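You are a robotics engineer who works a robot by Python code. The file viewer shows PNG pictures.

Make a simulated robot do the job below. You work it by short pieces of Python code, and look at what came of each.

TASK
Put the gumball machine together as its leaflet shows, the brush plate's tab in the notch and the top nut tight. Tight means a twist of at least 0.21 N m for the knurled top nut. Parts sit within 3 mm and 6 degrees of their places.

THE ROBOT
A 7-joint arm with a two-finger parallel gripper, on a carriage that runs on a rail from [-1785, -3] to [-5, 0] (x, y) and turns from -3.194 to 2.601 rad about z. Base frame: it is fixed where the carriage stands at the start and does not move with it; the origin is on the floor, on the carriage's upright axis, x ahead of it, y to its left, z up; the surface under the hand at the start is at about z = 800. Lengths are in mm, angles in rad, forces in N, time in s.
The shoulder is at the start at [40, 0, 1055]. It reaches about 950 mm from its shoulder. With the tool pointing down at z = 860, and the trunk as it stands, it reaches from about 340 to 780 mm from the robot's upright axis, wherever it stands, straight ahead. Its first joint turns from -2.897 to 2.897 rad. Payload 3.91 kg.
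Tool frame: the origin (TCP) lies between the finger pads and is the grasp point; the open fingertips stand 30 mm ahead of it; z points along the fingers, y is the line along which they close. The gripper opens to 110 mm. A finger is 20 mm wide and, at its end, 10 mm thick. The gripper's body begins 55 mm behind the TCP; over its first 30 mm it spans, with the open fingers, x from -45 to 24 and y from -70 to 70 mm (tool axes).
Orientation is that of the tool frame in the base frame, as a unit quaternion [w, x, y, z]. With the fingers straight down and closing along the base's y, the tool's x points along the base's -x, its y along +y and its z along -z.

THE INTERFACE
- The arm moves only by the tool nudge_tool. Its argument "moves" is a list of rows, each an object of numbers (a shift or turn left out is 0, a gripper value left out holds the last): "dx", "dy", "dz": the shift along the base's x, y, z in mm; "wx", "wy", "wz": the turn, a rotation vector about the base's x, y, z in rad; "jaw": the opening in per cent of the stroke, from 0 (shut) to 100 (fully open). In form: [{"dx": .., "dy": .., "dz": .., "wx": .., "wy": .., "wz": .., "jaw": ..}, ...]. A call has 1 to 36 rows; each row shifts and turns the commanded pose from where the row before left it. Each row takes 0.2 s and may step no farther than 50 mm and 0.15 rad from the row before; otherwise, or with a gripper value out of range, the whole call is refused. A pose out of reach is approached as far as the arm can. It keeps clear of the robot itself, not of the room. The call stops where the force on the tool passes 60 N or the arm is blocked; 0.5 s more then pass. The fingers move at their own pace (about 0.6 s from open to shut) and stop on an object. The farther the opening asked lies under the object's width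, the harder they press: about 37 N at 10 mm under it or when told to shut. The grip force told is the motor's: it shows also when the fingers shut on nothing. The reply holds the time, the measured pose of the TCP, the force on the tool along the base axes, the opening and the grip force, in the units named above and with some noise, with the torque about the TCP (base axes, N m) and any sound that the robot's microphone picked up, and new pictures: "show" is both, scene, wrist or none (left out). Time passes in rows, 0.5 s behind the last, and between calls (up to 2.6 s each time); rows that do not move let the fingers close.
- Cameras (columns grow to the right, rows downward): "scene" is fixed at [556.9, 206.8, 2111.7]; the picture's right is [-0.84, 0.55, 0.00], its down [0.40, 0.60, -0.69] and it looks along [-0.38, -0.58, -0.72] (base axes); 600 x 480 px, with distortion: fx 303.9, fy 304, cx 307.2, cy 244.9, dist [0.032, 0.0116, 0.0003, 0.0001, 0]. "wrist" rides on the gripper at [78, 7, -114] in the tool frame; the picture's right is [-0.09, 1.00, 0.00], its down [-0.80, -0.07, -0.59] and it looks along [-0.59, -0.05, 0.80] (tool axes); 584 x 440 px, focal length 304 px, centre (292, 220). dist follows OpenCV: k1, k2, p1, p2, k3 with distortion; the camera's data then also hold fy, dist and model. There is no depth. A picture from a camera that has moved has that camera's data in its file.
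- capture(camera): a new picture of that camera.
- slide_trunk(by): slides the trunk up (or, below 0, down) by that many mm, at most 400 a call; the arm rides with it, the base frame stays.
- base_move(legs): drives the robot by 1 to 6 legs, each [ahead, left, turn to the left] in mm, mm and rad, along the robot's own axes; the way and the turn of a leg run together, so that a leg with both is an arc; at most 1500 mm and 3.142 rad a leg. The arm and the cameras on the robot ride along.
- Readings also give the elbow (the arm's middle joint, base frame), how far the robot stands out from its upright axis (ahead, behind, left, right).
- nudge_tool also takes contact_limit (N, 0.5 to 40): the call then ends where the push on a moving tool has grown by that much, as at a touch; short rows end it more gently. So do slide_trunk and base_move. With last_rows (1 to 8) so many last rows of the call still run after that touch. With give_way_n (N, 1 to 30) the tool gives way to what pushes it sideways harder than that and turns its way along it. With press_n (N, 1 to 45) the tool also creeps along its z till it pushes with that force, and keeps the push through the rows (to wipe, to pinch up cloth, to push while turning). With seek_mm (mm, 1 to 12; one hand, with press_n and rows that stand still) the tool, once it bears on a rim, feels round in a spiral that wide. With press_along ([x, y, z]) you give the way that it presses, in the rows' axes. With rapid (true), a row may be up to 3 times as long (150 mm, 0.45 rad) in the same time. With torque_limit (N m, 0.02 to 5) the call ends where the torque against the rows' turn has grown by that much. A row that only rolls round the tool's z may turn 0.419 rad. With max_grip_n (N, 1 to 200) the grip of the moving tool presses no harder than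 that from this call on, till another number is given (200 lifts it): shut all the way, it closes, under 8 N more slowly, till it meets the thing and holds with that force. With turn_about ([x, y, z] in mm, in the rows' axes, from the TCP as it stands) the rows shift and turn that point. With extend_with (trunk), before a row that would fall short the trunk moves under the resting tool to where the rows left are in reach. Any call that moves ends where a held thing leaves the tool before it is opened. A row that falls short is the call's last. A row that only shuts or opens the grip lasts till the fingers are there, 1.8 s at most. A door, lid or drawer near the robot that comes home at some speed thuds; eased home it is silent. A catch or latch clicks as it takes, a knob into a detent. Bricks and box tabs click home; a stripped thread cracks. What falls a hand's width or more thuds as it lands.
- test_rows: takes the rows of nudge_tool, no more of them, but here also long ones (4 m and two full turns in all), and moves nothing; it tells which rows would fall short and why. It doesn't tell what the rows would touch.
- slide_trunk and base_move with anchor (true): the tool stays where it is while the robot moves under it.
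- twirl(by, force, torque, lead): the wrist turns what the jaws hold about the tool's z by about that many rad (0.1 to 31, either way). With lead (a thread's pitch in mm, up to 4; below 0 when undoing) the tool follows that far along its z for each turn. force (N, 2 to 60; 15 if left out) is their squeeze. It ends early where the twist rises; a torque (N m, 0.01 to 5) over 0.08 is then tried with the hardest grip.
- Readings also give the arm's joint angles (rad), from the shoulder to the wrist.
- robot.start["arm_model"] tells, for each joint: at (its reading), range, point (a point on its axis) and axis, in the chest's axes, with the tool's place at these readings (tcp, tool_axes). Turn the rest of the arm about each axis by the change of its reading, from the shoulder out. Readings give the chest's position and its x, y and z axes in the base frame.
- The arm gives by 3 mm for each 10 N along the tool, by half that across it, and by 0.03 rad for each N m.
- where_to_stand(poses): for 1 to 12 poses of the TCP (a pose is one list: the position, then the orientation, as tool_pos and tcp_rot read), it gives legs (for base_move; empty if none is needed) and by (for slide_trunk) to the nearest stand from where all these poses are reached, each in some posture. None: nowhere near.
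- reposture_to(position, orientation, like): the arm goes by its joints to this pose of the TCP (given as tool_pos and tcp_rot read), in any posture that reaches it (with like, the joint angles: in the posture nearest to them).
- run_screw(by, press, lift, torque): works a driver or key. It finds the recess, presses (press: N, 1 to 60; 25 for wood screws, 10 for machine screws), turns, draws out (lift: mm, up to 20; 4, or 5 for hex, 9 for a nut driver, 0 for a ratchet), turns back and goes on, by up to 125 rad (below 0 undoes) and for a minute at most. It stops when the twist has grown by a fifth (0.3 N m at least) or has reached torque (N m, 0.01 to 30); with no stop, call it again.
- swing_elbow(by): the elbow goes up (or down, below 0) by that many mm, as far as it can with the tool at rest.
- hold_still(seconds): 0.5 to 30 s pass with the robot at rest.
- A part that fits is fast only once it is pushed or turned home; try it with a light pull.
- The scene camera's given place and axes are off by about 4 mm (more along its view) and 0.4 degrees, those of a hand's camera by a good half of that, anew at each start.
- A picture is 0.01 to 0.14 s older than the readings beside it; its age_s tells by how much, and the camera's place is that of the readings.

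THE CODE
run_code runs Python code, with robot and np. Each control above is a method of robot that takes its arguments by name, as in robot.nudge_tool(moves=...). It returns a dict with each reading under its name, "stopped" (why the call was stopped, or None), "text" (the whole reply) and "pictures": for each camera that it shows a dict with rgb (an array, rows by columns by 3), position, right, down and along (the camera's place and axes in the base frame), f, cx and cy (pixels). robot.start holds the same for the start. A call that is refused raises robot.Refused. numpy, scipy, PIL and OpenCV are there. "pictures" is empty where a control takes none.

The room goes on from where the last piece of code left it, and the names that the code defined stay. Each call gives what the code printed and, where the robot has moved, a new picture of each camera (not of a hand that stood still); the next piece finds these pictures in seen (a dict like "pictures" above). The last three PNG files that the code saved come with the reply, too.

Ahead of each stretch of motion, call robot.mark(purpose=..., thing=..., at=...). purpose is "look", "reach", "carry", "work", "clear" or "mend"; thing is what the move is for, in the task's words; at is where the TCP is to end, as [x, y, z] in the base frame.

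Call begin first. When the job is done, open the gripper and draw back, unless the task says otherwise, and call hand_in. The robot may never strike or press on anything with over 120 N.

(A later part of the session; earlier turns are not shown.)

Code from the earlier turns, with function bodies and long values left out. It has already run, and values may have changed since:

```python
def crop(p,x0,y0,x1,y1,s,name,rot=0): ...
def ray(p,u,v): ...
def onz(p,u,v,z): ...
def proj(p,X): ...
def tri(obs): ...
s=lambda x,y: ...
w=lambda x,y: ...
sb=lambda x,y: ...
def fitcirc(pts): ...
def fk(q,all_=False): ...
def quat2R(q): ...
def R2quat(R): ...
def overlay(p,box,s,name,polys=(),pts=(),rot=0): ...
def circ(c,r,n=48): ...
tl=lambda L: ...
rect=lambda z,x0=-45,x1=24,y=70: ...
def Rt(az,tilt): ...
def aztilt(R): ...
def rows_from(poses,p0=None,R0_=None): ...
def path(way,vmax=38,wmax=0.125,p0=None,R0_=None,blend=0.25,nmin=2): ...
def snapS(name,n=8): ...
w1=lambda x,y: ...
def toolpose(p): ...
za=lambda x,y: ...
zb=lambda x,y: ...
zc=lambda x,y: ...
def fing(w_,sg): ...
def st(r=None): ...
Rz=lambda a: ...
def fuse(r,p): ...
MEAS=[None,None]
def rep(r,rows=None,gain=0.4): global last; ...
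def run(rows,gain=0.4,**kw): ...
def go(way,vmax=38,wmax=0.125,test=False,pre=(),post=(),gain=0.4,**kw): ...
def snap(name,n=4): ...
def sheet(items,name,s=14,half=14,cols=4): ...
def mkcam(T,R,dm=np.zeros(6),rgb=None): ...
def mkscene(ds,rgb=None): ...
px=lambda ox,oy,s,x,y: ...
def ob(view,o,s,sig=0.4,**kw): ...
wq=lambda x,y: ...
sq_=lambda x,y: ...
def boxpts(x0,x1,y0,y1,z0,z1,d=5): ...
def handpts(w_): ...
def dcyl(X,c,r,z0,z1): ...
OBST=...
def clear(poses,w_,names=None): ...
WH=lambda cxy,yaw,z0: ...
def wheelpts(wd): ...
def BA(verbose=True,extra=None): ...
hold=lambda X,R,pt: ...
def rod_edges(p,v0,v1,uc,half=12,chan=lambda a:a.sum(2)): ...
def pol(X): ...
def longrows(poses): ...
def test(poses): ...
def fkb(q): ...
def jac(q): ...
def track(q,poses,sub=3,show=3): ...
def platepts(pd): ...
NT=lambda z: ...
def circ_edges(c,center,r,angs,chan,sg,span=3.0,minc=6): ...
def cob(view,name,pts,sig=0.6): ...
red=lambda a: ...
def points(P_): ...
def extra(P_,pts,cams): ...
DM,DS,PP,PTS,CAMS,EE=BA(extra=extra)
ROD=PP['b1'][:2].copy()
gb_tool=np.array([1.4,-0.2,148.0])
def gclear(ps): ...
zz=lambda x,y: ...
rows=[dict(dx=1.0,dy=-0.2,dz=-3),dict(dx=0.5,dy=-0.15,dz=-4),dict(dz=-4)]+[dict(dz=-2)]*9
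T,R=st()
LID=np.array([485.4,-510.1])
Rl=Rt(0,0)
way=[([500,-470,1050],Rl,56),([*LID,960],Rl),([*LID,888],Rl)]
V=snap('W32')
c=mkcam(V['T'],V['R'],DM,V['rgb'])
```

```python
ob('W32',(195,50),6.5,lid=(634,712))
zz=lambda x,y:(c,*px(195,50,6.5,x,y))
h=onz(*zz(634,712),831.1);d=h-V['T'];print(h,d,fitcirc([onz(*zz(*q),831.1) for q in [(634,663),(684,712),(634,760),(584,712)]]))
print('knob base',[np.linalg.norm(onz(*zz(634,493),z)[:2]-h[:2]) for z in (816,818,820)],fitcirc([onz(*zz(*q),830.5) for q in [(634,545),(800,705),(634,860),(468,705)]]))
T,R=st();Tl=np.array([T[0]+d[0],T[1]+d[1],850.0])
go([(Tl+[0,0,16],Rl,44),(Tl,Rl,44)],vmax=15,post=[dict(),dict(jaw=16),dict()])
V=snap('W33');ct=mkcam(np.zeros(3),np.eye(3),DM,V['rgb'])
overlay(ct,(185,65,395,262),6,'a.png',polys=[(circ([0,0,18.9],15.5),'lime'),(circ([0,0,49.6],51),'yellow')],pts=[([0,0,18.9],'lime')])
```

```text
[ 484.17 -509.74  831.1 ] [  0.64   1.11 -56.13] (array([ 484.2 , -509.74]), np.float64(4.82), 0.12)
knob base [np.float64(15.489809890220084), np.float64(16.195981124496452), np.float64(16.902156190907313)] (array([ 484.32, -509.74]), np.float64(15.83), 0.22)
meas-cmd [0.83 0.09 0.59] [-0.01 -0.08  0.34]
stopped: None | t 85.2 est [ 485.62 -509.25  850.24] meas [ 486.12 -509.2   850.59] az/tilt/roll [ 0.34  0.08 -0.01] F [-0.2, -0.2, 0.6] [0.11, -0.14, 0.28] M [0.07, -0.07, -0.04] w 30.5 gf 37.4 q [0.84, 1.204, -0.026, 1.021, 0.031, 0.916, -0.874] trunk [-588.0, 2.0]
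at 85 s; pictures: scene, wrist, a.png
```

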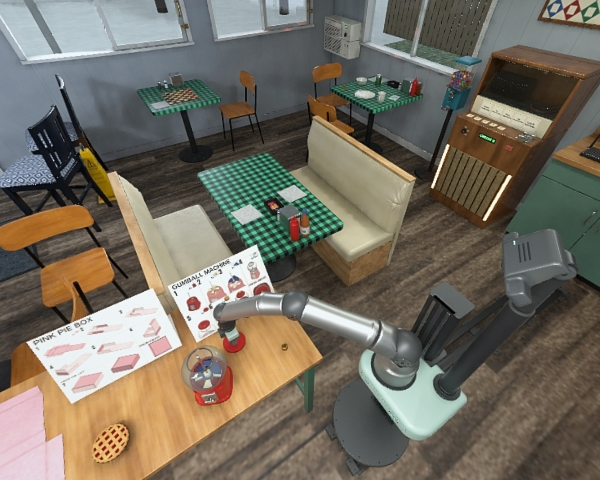

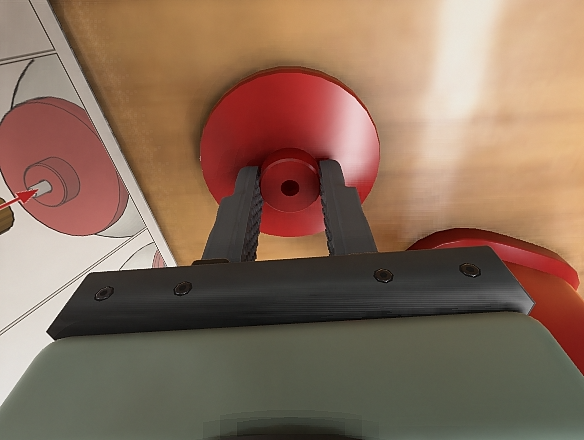

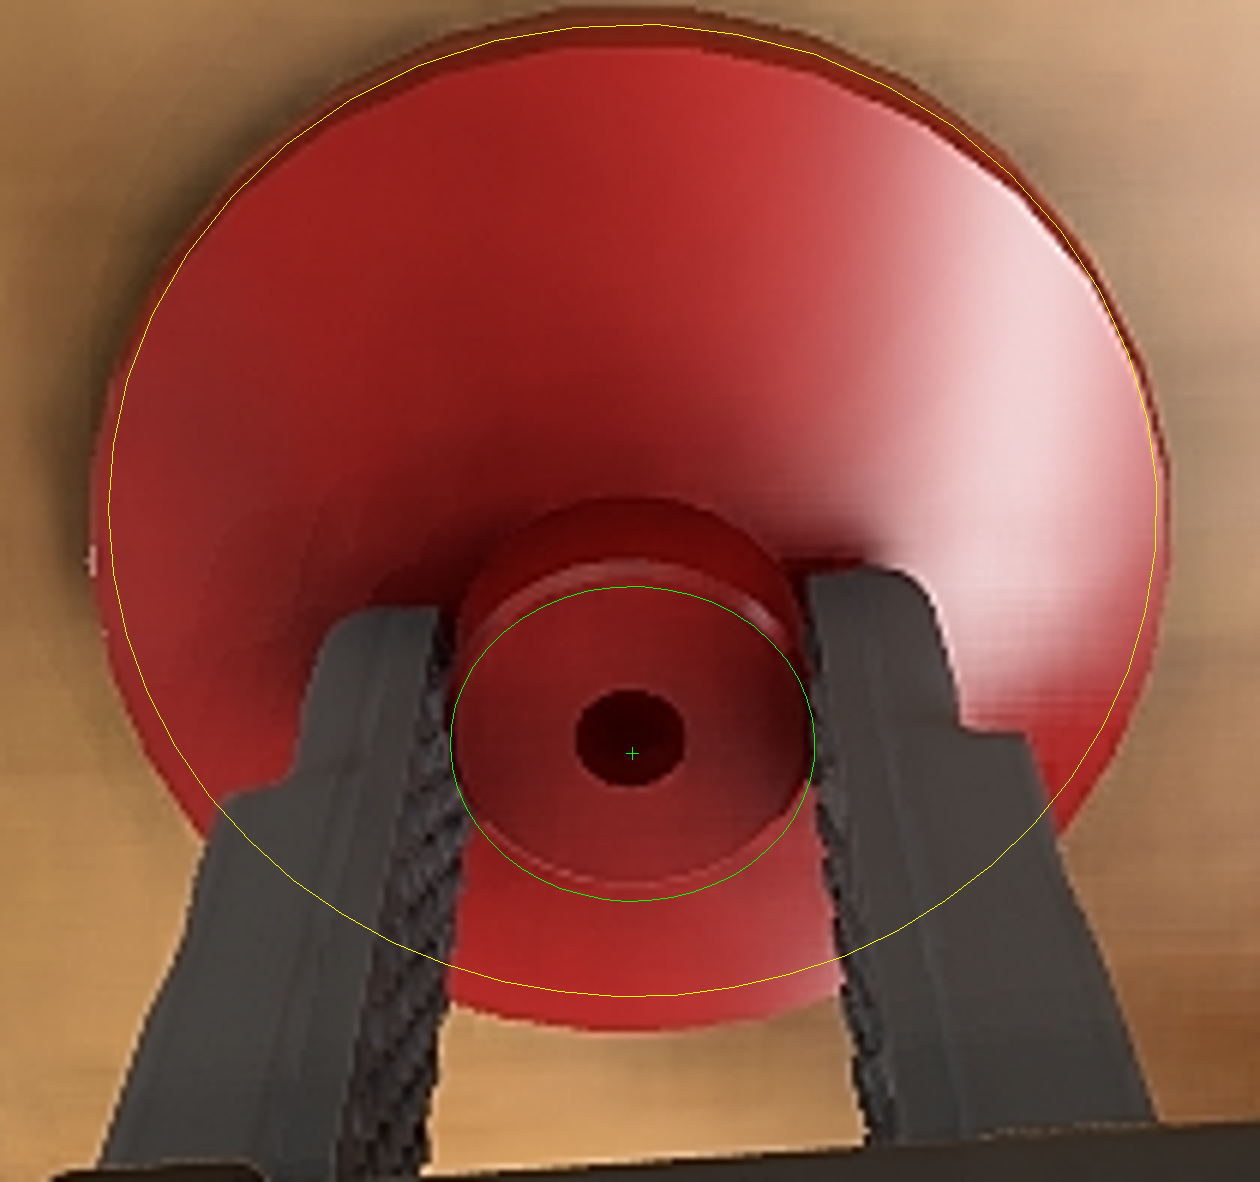

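```python
h=onz(ct,*px(185,65,6,630,738),19.3);print(h)
lb_tool=np.array([h[0],h[1],50.0])
RODv=np.array([627.2,-380.9])
Rl2=Rt(-8,0)
way=[hold([484,-505,870],Rl,lb_tool),hold([505,-470,1050],Rt(-3,0),lb_tool),hold([555,-425,1100],Rl2,lb_tool),hold([*RODv,1096],Rl2,lb_tool)]
robot.mark(purpose='carry',thing='lid',at=[*RODv,1090])
ps=path(way,vmax=36)
LP=np.vstack([circ([0,0,0],51.5),circ([0,0,9],51.5)]);print([round(float(min(OBST['globe'](p_[0]+p_[1]@lb_tool+LP).min(),OBST['rod'](p_[0]+p_[1]@lb_tool+LP).min())),0) for p_ in ps])
go(way,vmax=36,test=True)
go(way,vmax=36)
V=snap('W34');c=mkcam(V['T'],V['R'],DM,V['rgb'])
overlay(c,(170,0,420,200),5,'a.png',polys=[(circ([*RODv,1044.6],45.3),'lime'),(circ([*RODv,925],66.26),'yellow'),(circ([*RODv,917.8],51.3),'yellow')])
print(V['T']+V['R']@lb_tool)
```

```text
[ 1.27 -0.13 19.3 ]
[132.0, 110.0, 84.0, 60.0, 43.0, 35.0, 37.0, 42.0, 38.0, 31.0, 18.0, 38.0, 49.0]
13 every row is in reach
meas-cmd [ 0.92 -0.89 -0.32] [-0.05  0.15  0.26]
stopped: None | t 88.4 est [ 628.84 -381.31 1145.87] meas [ 629.4  -381.84 1145.68] az/tilt/roll [-7.74 -0.14 -0.07] F [0.0, 0.3, -1.3] None M [0.02, 0.01, 0.0] w 30.5 gf 36.7 q [0.56, 1.018, -0.049, 0.548, 0.038, 1.58, -0.45] trunk [-588.0, 2.0]
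[ 627.99 -381.84 1095.69]
at 88 s; pictures: scene, wrist, a.png
```

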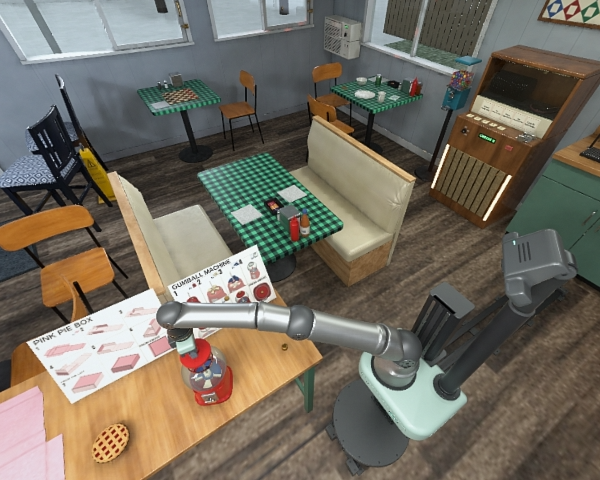

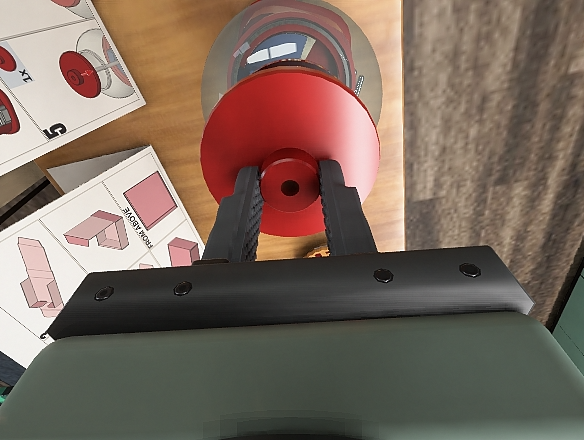

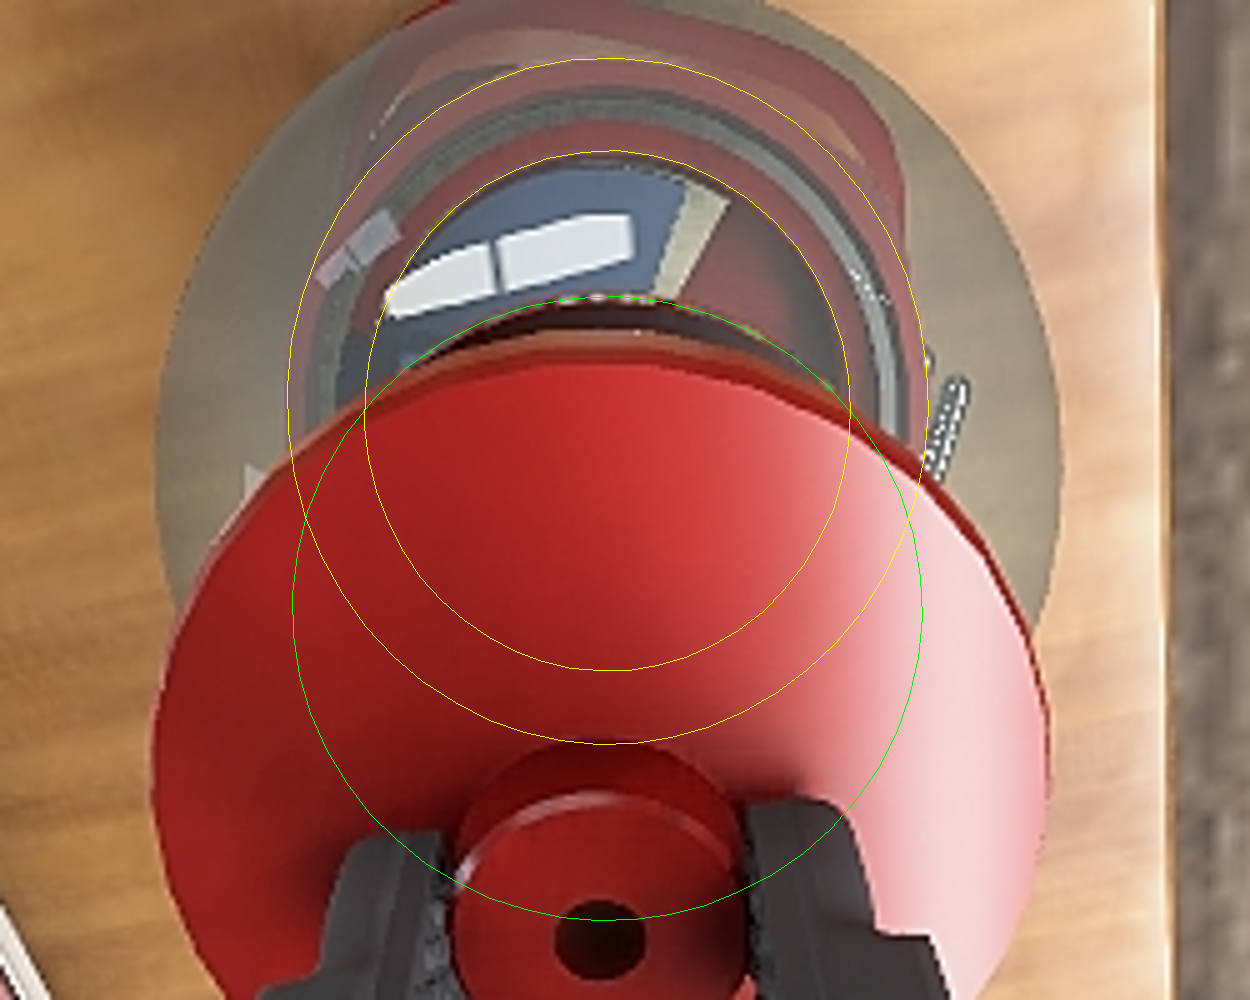

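```python
rows=[dict(dx=-0.3,dy=0.2,dz=-5)]+[dict(dz=-5)]*3+[dict(dz=-3)]*5+[dict(dz=-4)]*3+[dict(dz=-2)]*9
r=run(rows,contact_limit=5)
V=snap('W35');c=mkcam(V['T'],V['R'],DM,V['rgb']);print('lid bottom',V['T']+V['R']@lb_tool)
crop(V,170,0,420,260,4.5,'a.png')
```

```text
stopped: stopped in row 21: the force on the tool changed by as much as was asked; the commanded pose now lies on the row's line, as far along as the tool got | t 93.0 est [ 629.44 -380.71 1087.66] meas [ 629.44 -380.71 1087.66] az/tilt/roll [-7.76 -0.03 -0.08] F [0.2, -0.9, -0.6] None M [0.03, -0.03, -0.01] w 30.5 gf 36.8 q [0.555, 1.004, -0.049, 0.737, 0.038, 1.405, -0.452] trunk [-588.0, 2.0]
lid bottom [ 628.13 -380.73 1037.66]
at 93 s; pictures: scene, wrist, a.png
```

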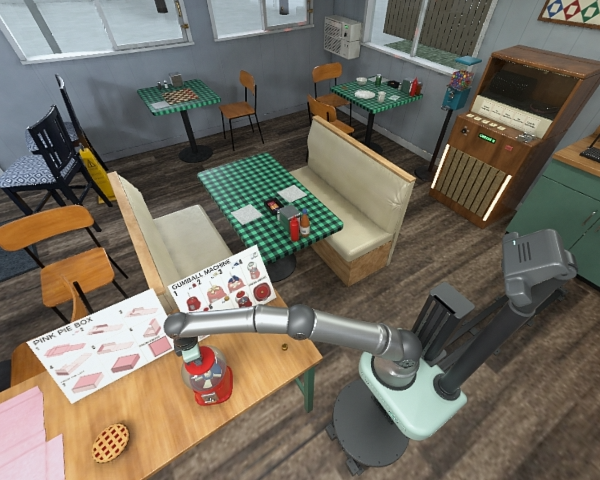

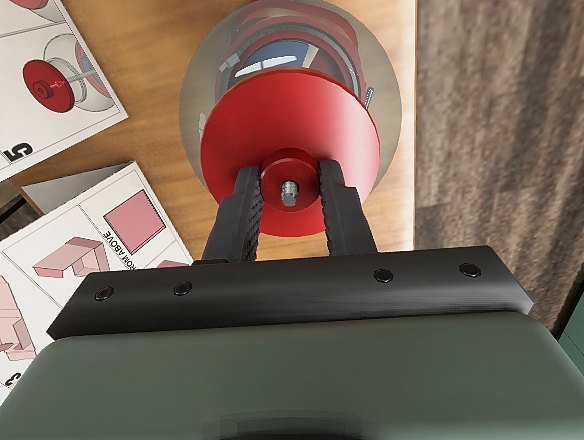

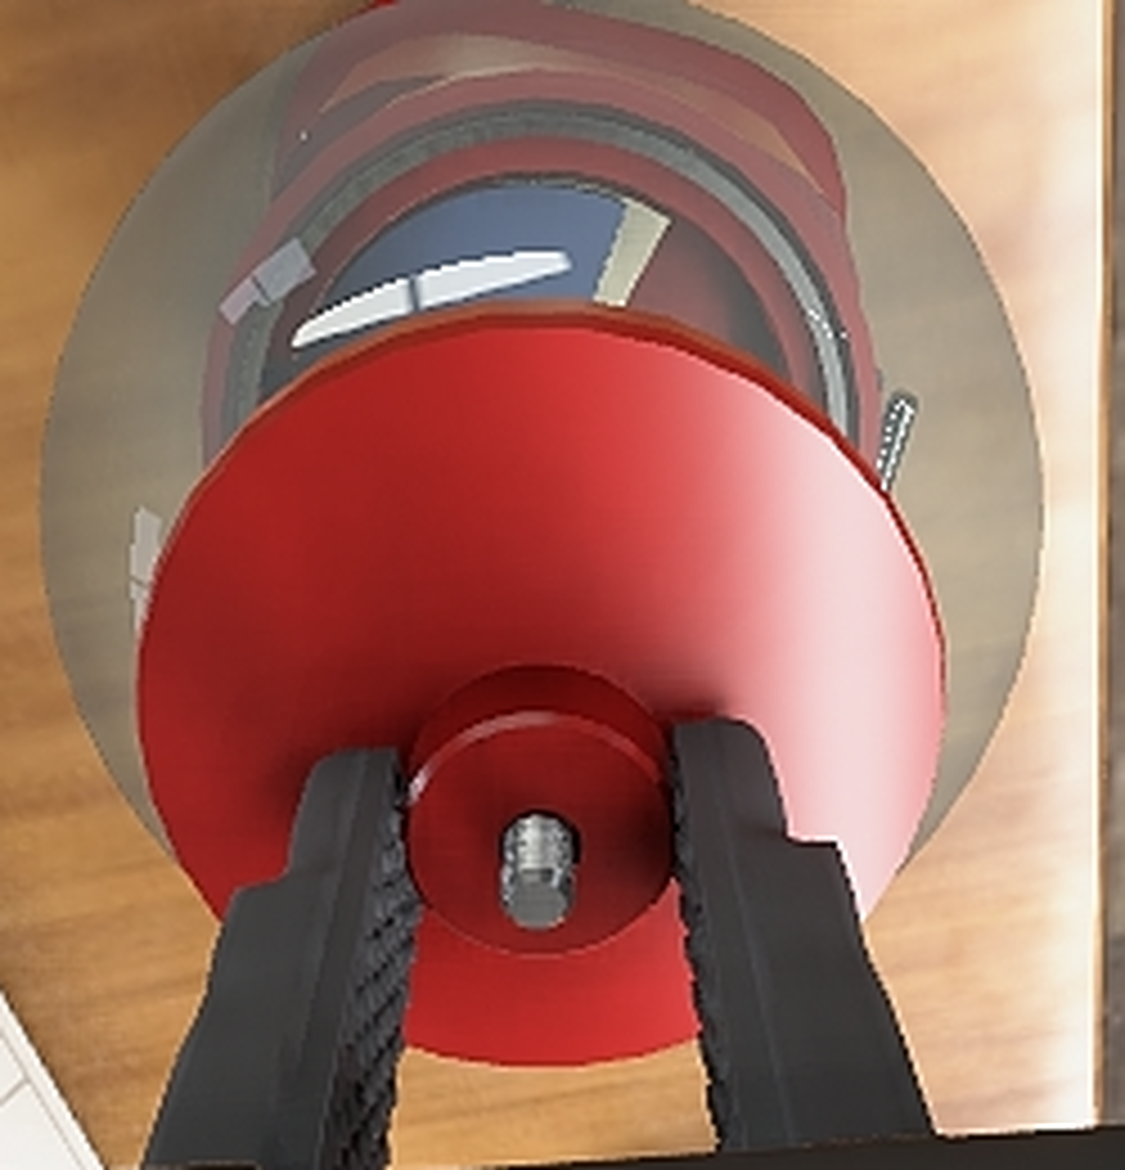

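```python
T,R=st()
NUT=np.array([306.1,-360.7]);Rn=Rt(-30,0)
robot.mark(purpose='clear',thing='lid',at=list(T+[-45,3,36]))
way=[(T+[-2,0,22],R,52),(T+[-45,3,36],Rt(-11,0))]
go(way,vmax=24,pre=[dict(dz=-0.5,jaw=42)])
V=snap('W36');c=mkcam(V['T'],V['R'],DM,V['rgb'])
overlay(c,(190,60,410,262),5,'a.png',polys=[(circ([*RODv,1068.4],15.5),'lime')],pts=[([*RODv,1081.3],'lime')])
robot.mark(purpose='reach',thing='top nut',at=[*NUT,834])
way=[([430,-368,1075],Rt(-22,0),52),([318,-361,960],Rn),([*NUT,872],Rn)]
OBST['lid']=lambda X:np.minimum(dcyl(X,ROD,52,1037,1056),dcyl(X,ROD,16,1037,1069));OBST.pop('plate')
clear(path(way),57)
go(way,vmax=40)
V=snap('W37');c=mkcam(V['T'],V['R'],DM,V['rgb'])
overlay(c,(250,110,330,190),12,'b.png',polys=[(circ([*NUT,818.9],11.5),'lime'),(circ([*NUT,800.4],14),'yellow')])
```

```text
meas-cmd [-0.6   0.57  0.08] [-0.13 -0.    0.19]
stopped: None | t 94.8 est [ 584.2  -377.48 1123.19] meas [ 583.84 -377.14 1123.24] az/tilt/roll [-10.81   0.03  -0.13] F [0.3, -0.7, 0.0] None M [-0.02, 0.02, -0.01] w 57.7 gf 0.1 q [0.578, 0.819, -0.061, 0.991, 0.044, 1.332, -0.44] trunk [-588.0, 2.0]
{'globe': (44.5, 0), 'nut': (26.3, 12), 'lid': (32.9, 1), 'base': (148.2, 2), 'rod': (46.7, 0), 'table': (42.0, 12)}
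meas-cmd [-1.25  0.92 -0.22] [ 0.08 -0.06 -0.19]
stopped: None | t 97.7 est [ 305.6  -360.33  871.91] meas [ 304.85 -359.78  871.78] az/tilt/roll [-30.19   0.01   0.1 ] F [-0.3, -0.1, 0.1] None M [0.02, 0.0, -0.03] w 57.7 gf 0.1 q [0.862, 0.738, -0.091, 2.04, 0.175, 0.37, -0.565] trunk [-588.0, 2.0]
at 98 s; pictures: scene, wrist, a.png, b.png
```

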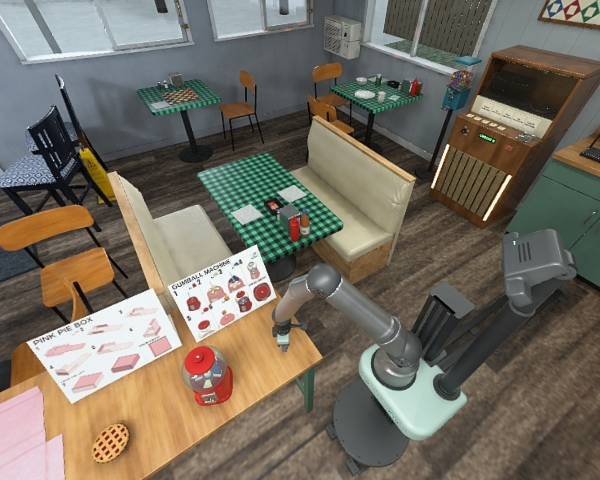

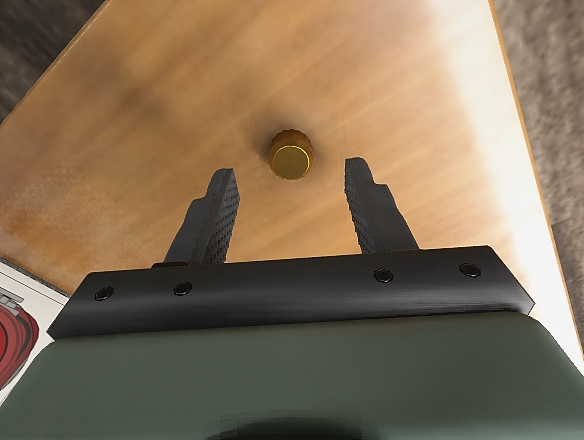

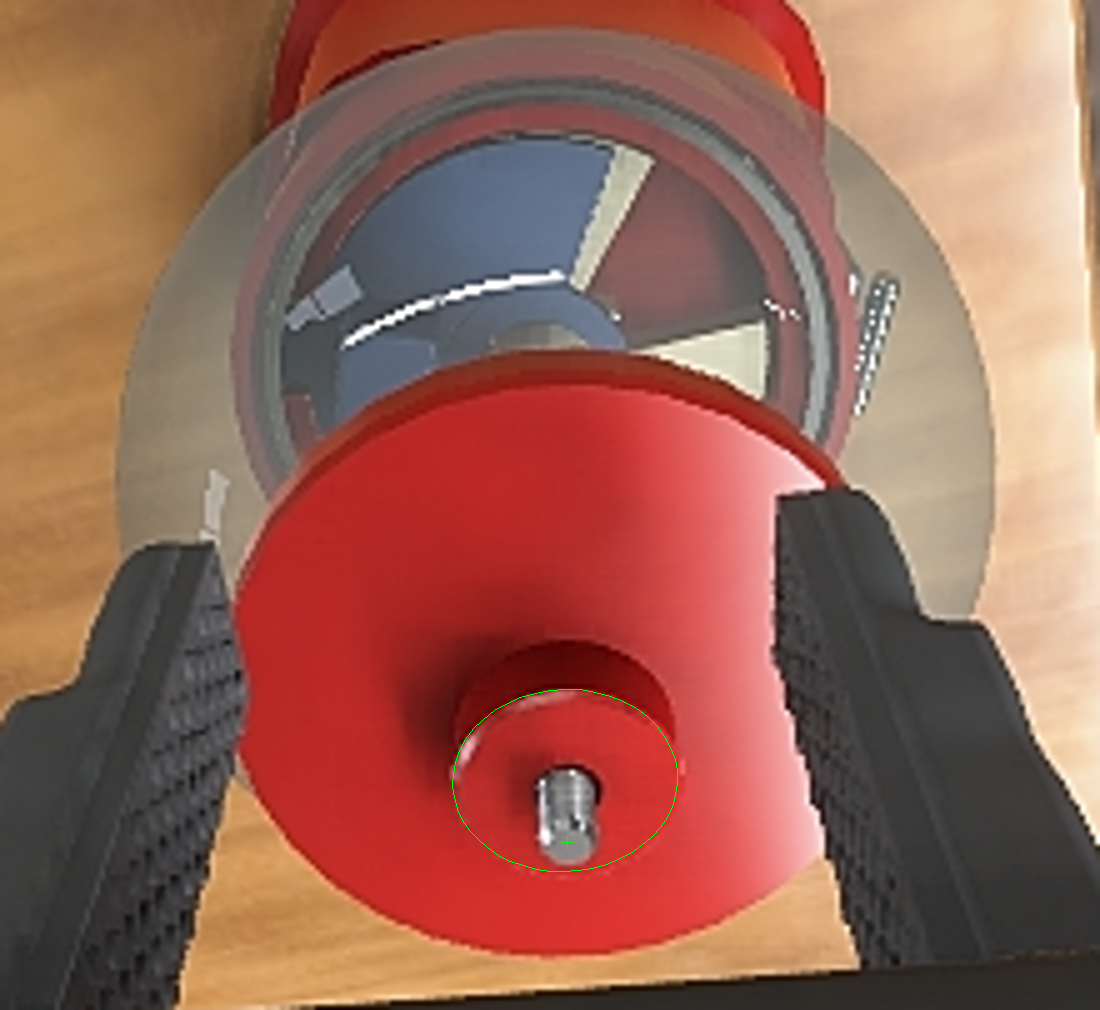

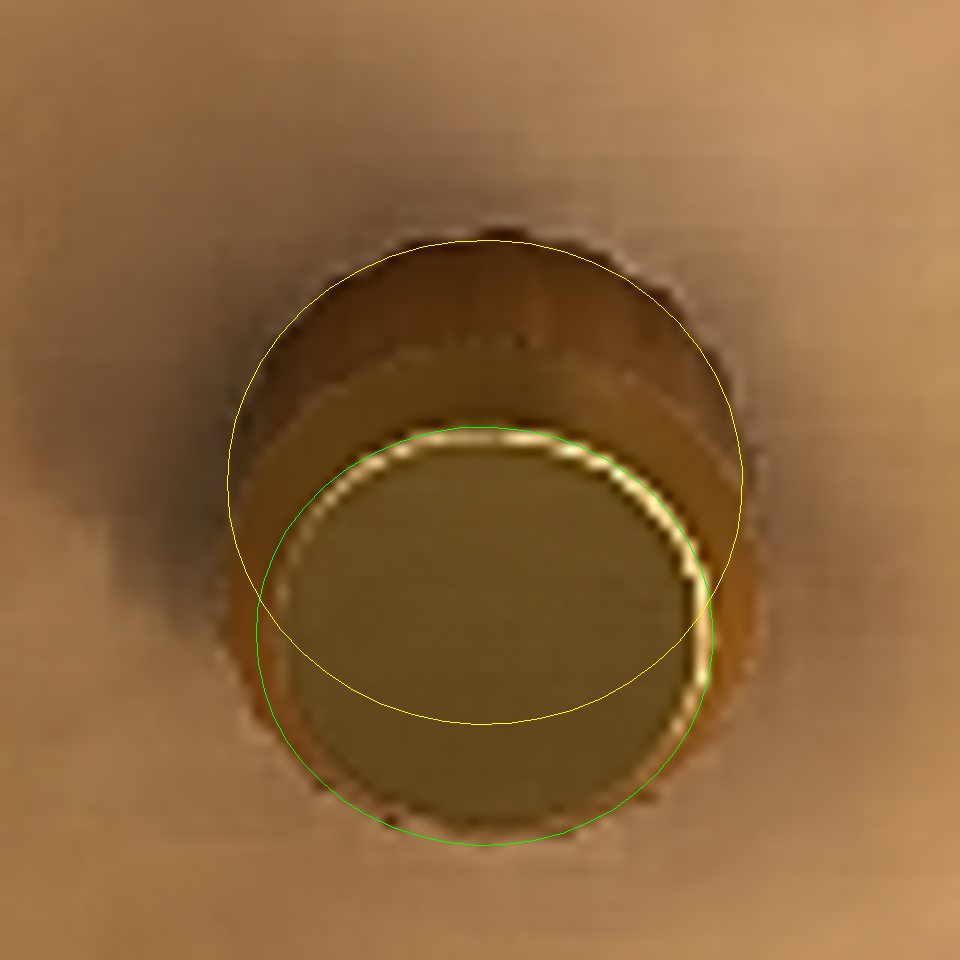

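```python
h=onz(c,*px(250,110,12,492,634),818.9);d=h-V['T'];print(d)
T,R=st();Tn=np.array([T[0]+d[0],T[1]+d[1],833.0])
go([(Tn+[0,0,16],Rn,38),(Tn,Rn,36)],vmax=15)
V=snap('W38');ct=mkcam(np.zeros(3),np.eye(3),DM,V['rgb'])
zt_=V['T'][2]-818.9;print(zt_)
overlay(ct,(245,145,335,230),11,'a.png',polys=[(circ([0,0,zt_],11),'lime'),(circ([0,0,zt_+18.5],14),'yellow')])
```

```text
[  1.02  -0.31 -52.88]
meas-cmd [0.41 0.01 0.67] [ 0.13  0.   -0.17]
stopped: None | t 99.0 est [ 306.78 -360.64  833.27] meas [ 307.03 -360.63  833.67] az/tilt/roll [-30.17  -0.07   0.11] F [0.6, -0.6, -0.8] None M [0.0, 0.0, -0.01] w 39.3 gf 0.0 q [0.874, 0.834, -0.072, 2.007, 0.182, 0.307, -0.571] trunk [-588.0, 2.0]
14.773977060696325
at 99 s; pictures: scene, wrist, a.png
```

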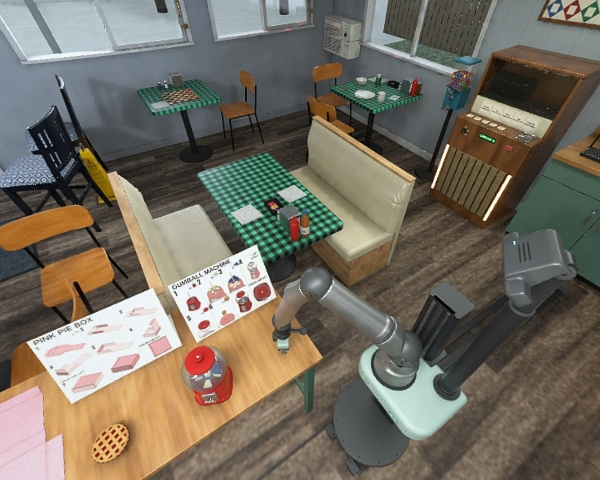

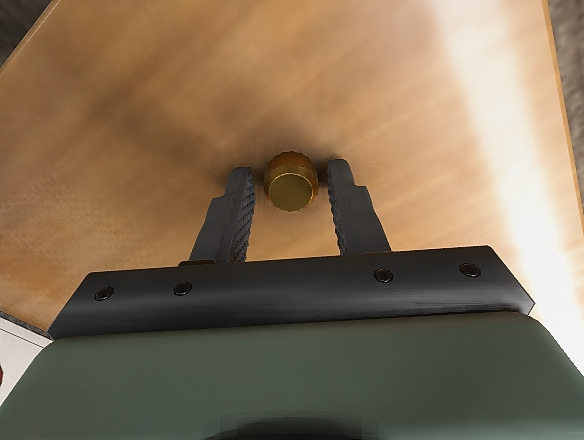

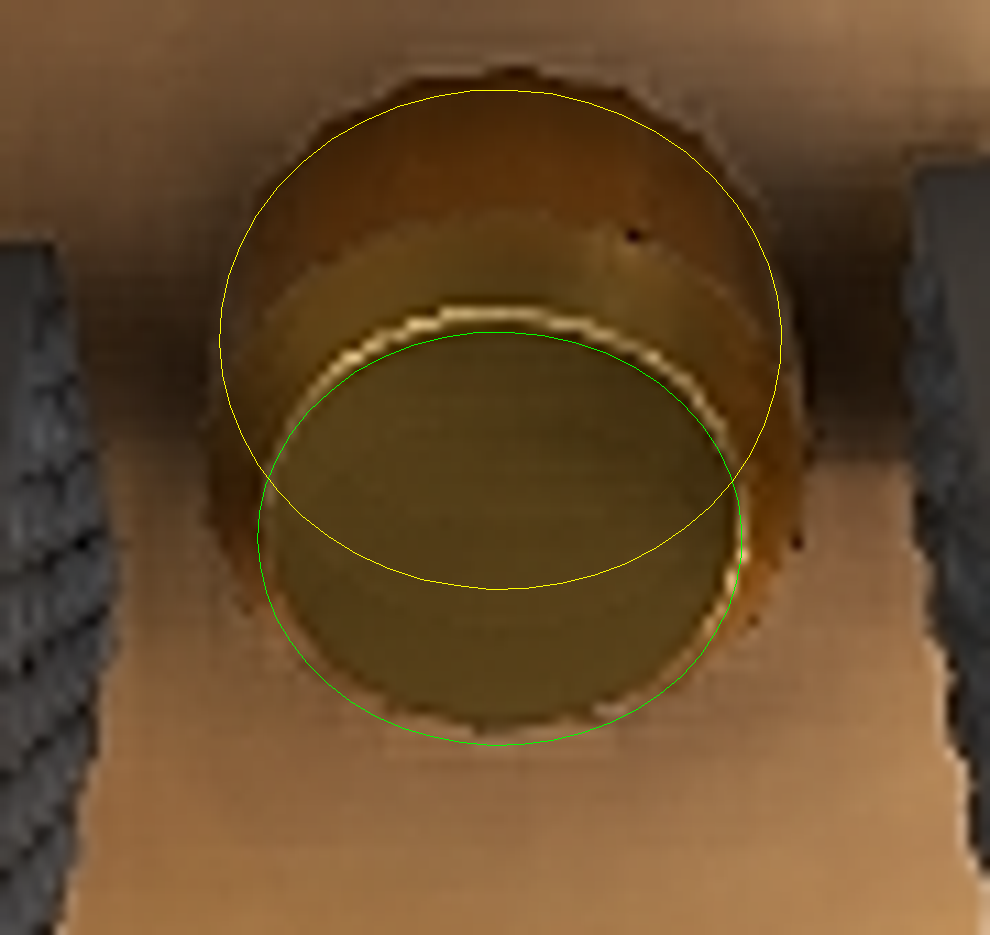

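```python
d=Rn@np.array([0.95,0.3,0])
run([dict(dx=d[0],dy=d[1]),dict(),dict(jaw=14),dict()])
V=snap('W39');ct=mkcam(np.zeros(3),np.eye(3),DM,V['rgb'])
zt_=14.5
overlay(ct,(245,145,335,230),11,'a.png',polys=[(circ([0,0,zt_],11),'lime'),(circ([0,0,zt_+18.5],14),'yellow')])
```

```text
meas-cmd [ 0.91 -0.67  0.35] [ 0.1   0.06 -0.11]
stopped: None | t 100.1 est [ 306.47 -360.17  833.41] meas [ 307.02 -360.57  833.61] az/tilt/roll [-30.18  -0.13   0.1 ] F [0.3, 0.7, -0.2] [-0.19, 0.04, -0.11] M [0.01, -0.02, 0.02] w 27.0 gf 37.3 q [0.876, 0.834, -0.072, 2.007, 0.182, 0.307, -0.571] trunk [-588.0, 2.0]
at 100 s; pictures: scene, wrist, a.png
```

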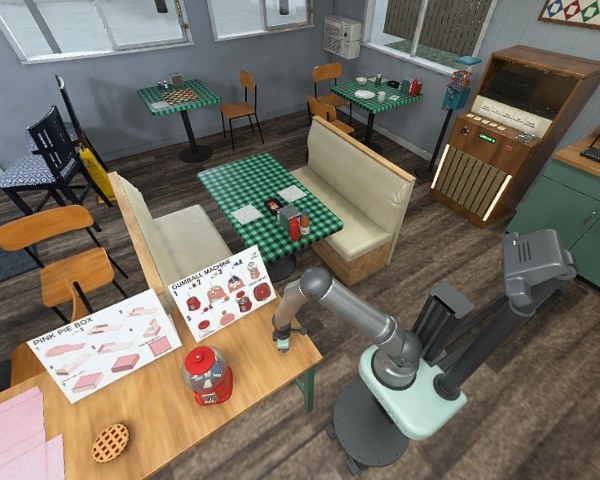

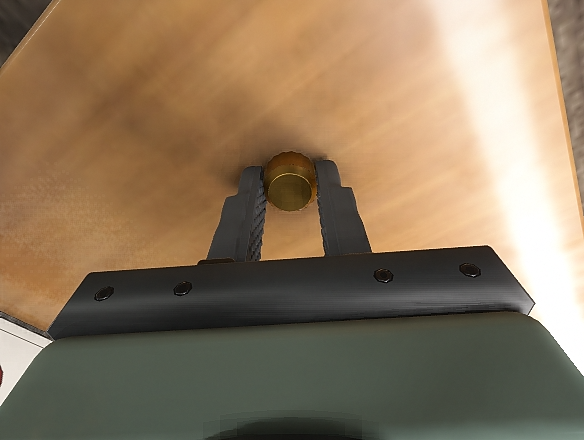

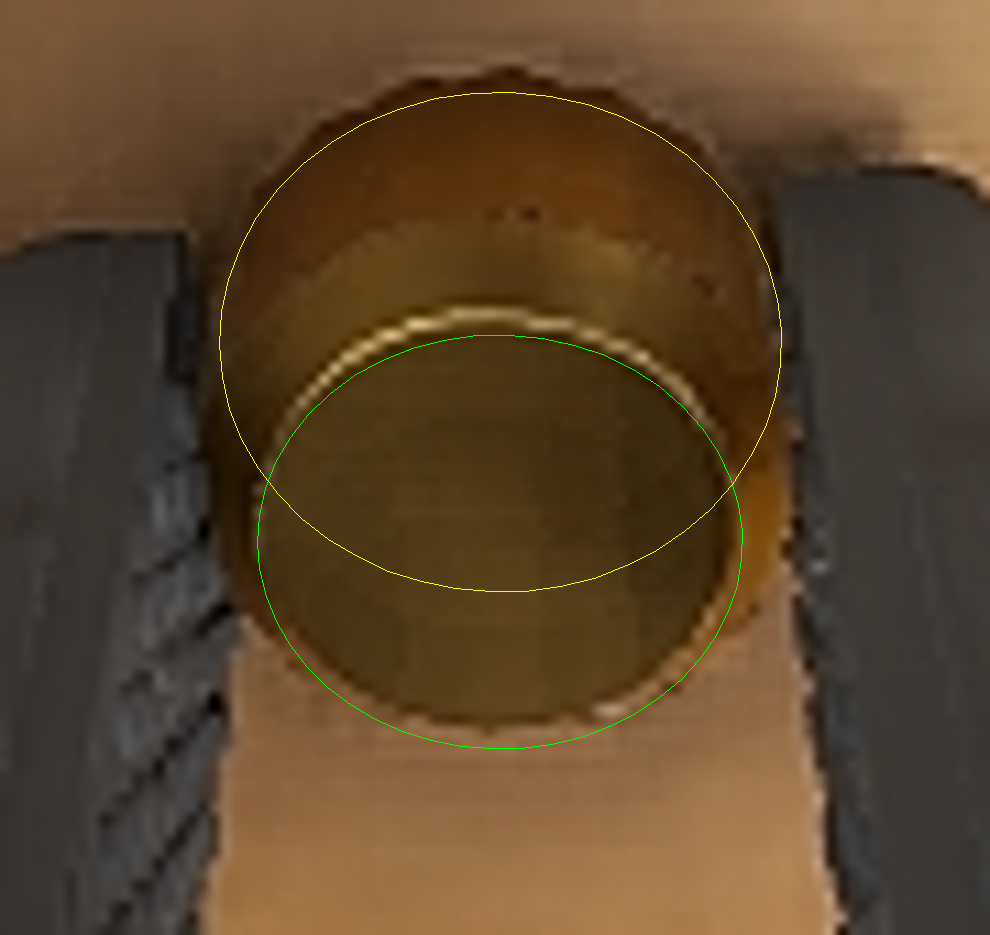

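```python
nb_tool=np.array([1.0,-0.1,33.1])
Rn2=Rt(-25,0)
way=[hold([315,-361,880],Rn,nb_tool),hold([470,-372,1090],Rn,nb_tool),hold([560,-378,1122],Rn2,nb_tool),hold([*RODv,1122],Rn2,nb_tool)]
robot.mark(purpose='carry',thing='top nut',at=[*RODv,1112])
clear(path(way),27);go(way,vmax=40,test=True)
go(way,vmax=40)
V=snap('W40');c=mkcam(V['T'],V['R'],DM,V['rgb'])
overlay(c,(230,100,350,220),9,'a.png',polys=[(circ([*RODv,1068.4],15.5),'lime'),(circ([*RODv,1081.3],2.8),'lime')],pts=[([*RODv,1081.3],'lime')])
print(V['T']+V['R']@nb_tool)
```

```text
{'globe': (77.5, 11), 'nut': (-1.9, 0), 'lid': (56.1, 13), 'base': (157.7, 6), 'rod': (44.3, 13), 'table': (16.6, 0)}
14 every row is in reach
meas-cmd [-1.46 -2.4  -0.14] [-0.11  0.04 -0.26]
stopped: None | t 103.4 est [ 627.57 -382.19 1155.04] meas [ 626.69 -383.63 1154.96] az/tilt/roll [-25.26   0.01  -0.11] F [-0.5, -0.1, -1.0] None M [0.01, 0.01, -0.01] w 27.0 gf 37.4 q [0.545, 1.009, -0.12, 0.543, 0.099, 1.592, -0.168] trunk [-588.0, 2.0]
[ 625.72 -383.35 1121.86]
at 103 s; pictures: scene, wrist, a.png
```

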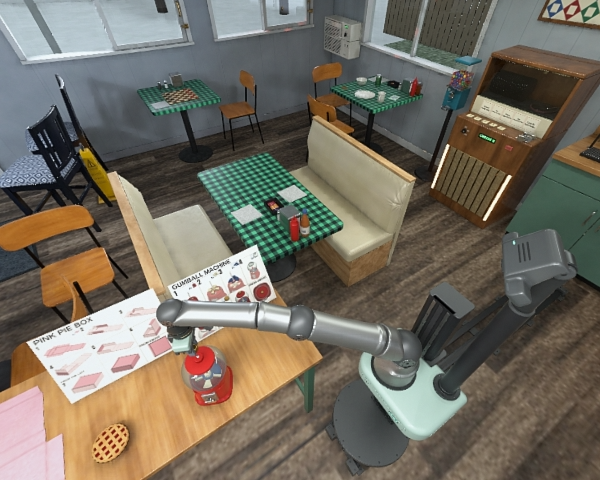

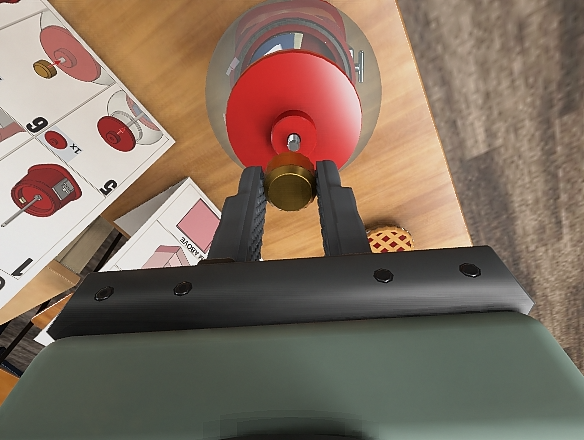

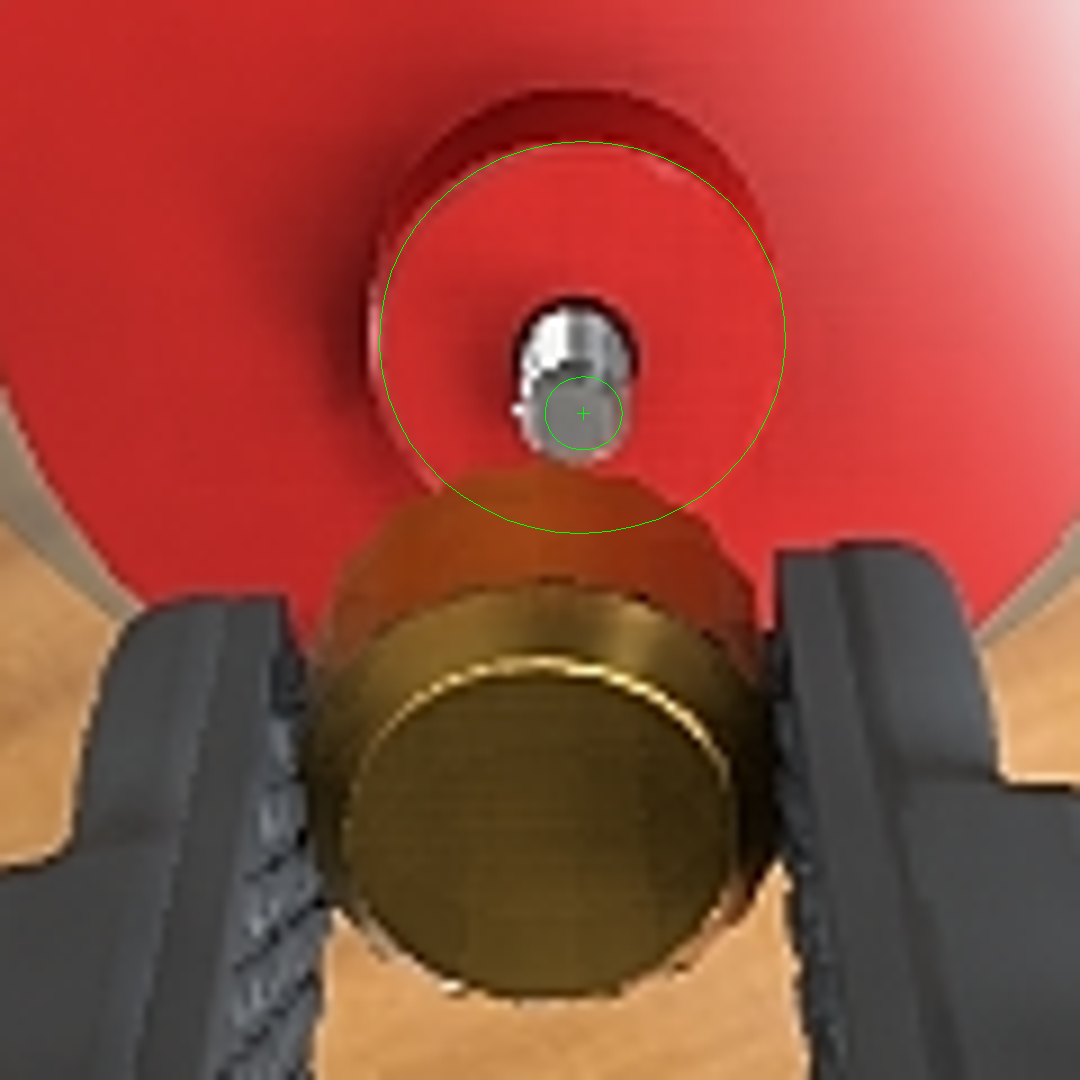

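```python
zz=lambda x,y:(c,*px(230,100,9,x,y))
tip=onz(*zz(577,422),1081.3);kn=fitcirc([onz(*zz(*q),1067.8) for q in [(577,143),(368,345),(787,345),(440,190),(720,190),(410,460),(745,460)]])
g=V['rgb'].astype(float)
LC=fitcirc([onz(c,*q,1046) for q in circ_edges(c,[*tip[:2],1046],51,np.r_[np.arange(25,100,8),np.arange(-150,-75,8)],red,-1)])
print(tip,kn,LC,'hole',onz(*zz(577,352),1068.4))
d=tip-(V['T']+V['R']@nb_tool);print(d)
T,R=st()
go([(T+[d[0],d[1],-14],Rn2),(T+[d[0],d[1],d[2]+4],Rn2)],vmax=12)
V=snap('W41');c=mkcam(V['T'],V['R'],DM,V['rgb'])
LC2=fitcirc([onz(c,*q,1046) for q in circ_edges(c,[*tip[:2],1046],51,np.r_[np.arange(25,100,8),np.arange(-150,-75,8)],red,-1)])
print(LC2,'nut',V['T']+V['R']@nb_tool)
overlay(c,(200,50,380,230),6,'a.png',polys=[(circ([*tip[:2],1068.4],15.5),'lime'),(circ([*LC2[0],1046],LC2[1]),'lime')])
```

```text
[ 627.51 -381.64 1081.3 ] (array([ 627.51, -381.46]), np.float64(16.0), 0.12) (array([ 627.23, -381.18]), np.float64(50.71), 0.23) hole [ 627.39 -381.48 1068.4 ]
[  1.78   1.72 -40.56]
meas-cmd [0.08 0.01 0.69] [-0.02  0.01  0.26]
stopped: None | t 104.7 est [ 629.38 -380.47 1118.76] meas [ 629.43 -380.47 1119.17] az/tilt/roll [-24.74  -0.    -0.02] F [0.0, -0.2, -1.6] None M [0.0, 0.0, 0.02] w 27.0 gf 37.5 q [0.534, 0.998, -0.117, 0.665, 0.098, 1.482, -0.175] trunk [-588.0, 2.0]
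(array([ 627.93, -380.84]), np.float64(50.81), 0.23) nut [ 628.47 -380.15 1086.07]
at 105 s; pictures: scene, wrist, a.png
```

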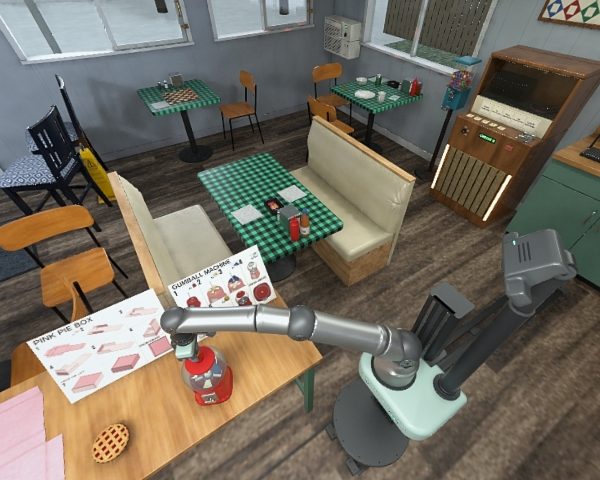

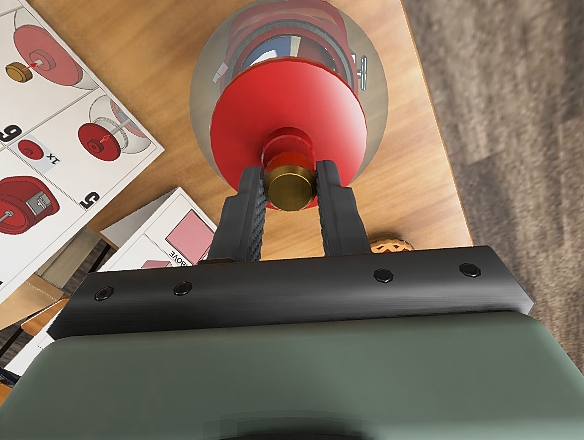

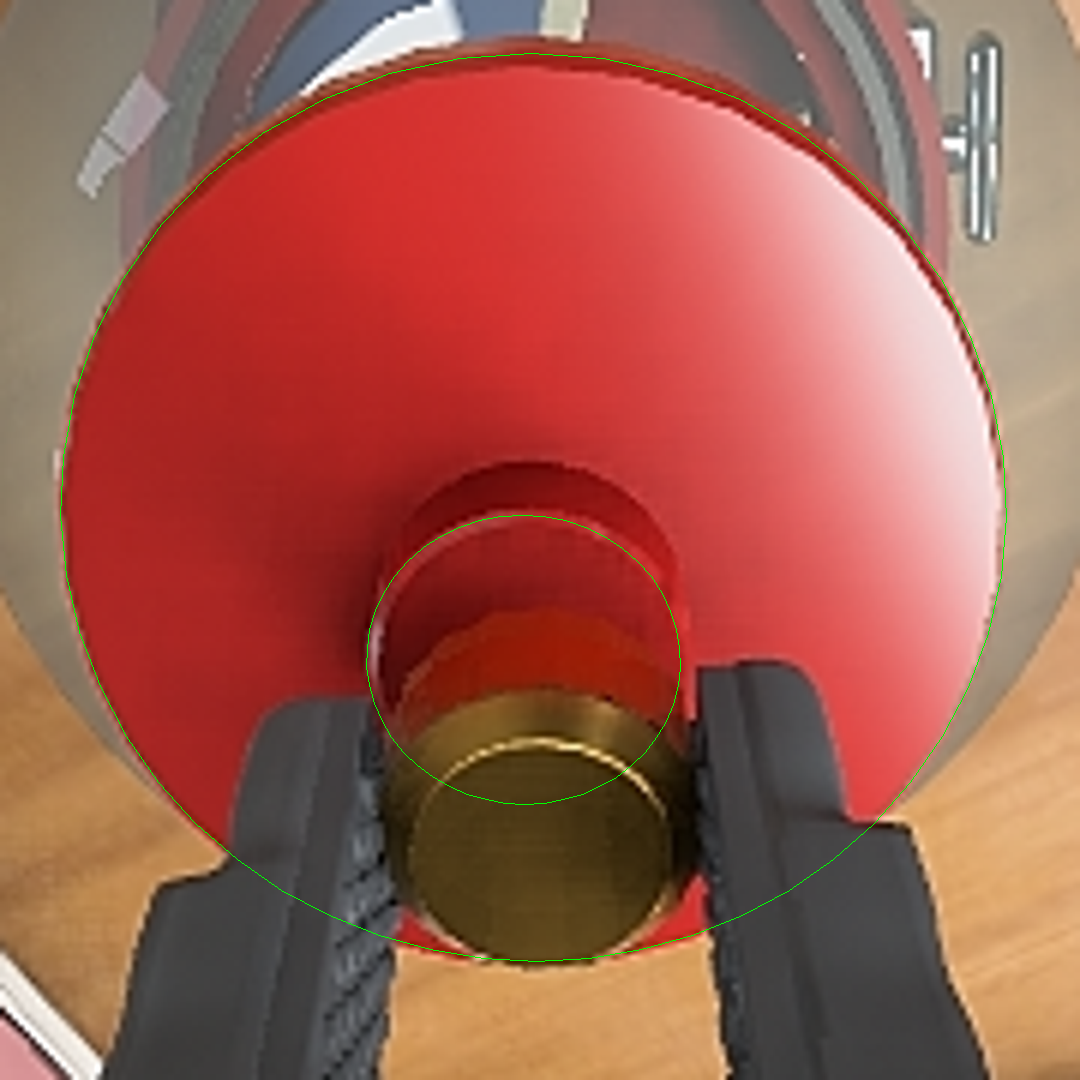

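```python
def lidfit(c,g0):
    return fitcirc([onz(c,*q,1046) for q in circ_edges(c,[*g0[:2],1046],51,np.r_[np.arange(25,100,8),np.arange(-150,-75,8)]+aztilt(MEAS[1])[0]+25,red,-1)])
rows=[dict(dx=-0.3,dy=-1.2,dz=-1.5)]+[dict(dz=-1.5)]*2+[dict(dz=-1)]*14
r=run(rows,contact_limit=4)
V=snap('W42');c=mkcam(V['T'],V['R'],DM,V['rgb'])
L=lidfit(c,tip);print(L,'nut',V['T']+V['R']@nb_tool,'rod-nut',L[0]+[0.28,-0.46]-(V['T']+V['R']@nb_tool)[:2])
crop(V,230,110,350,230,9,'a.png')
```

```text
stopped: stopped in row 10: the force on the tool changed by as much as was asked; the commanded pose now lies on the row's line, as far along as the tool got | t 107.2 est [ 628.14 -381.25 1109.11] meas [ 628.14 -381.25 1109.11] az/tilt/roll [-24.77  -0.2   -0.02] F [-2.4, 1.8, -0.1] None M [0.04, 0.01, 0.0] w 27.0 gf 37.5 q [0.536, 1.002, -0.117, 0.688, 0.098, 1.461, -0.178] trunk [-588.0, 2.0]
(array([ 627.98, -380.92]), np.float64(50.84), 0.21) nut [ 627.08 -380.88 1076.01] rod-nut [ 1.18 -0.49]
at 107 s; pictures: scene, wrist, a.png
```

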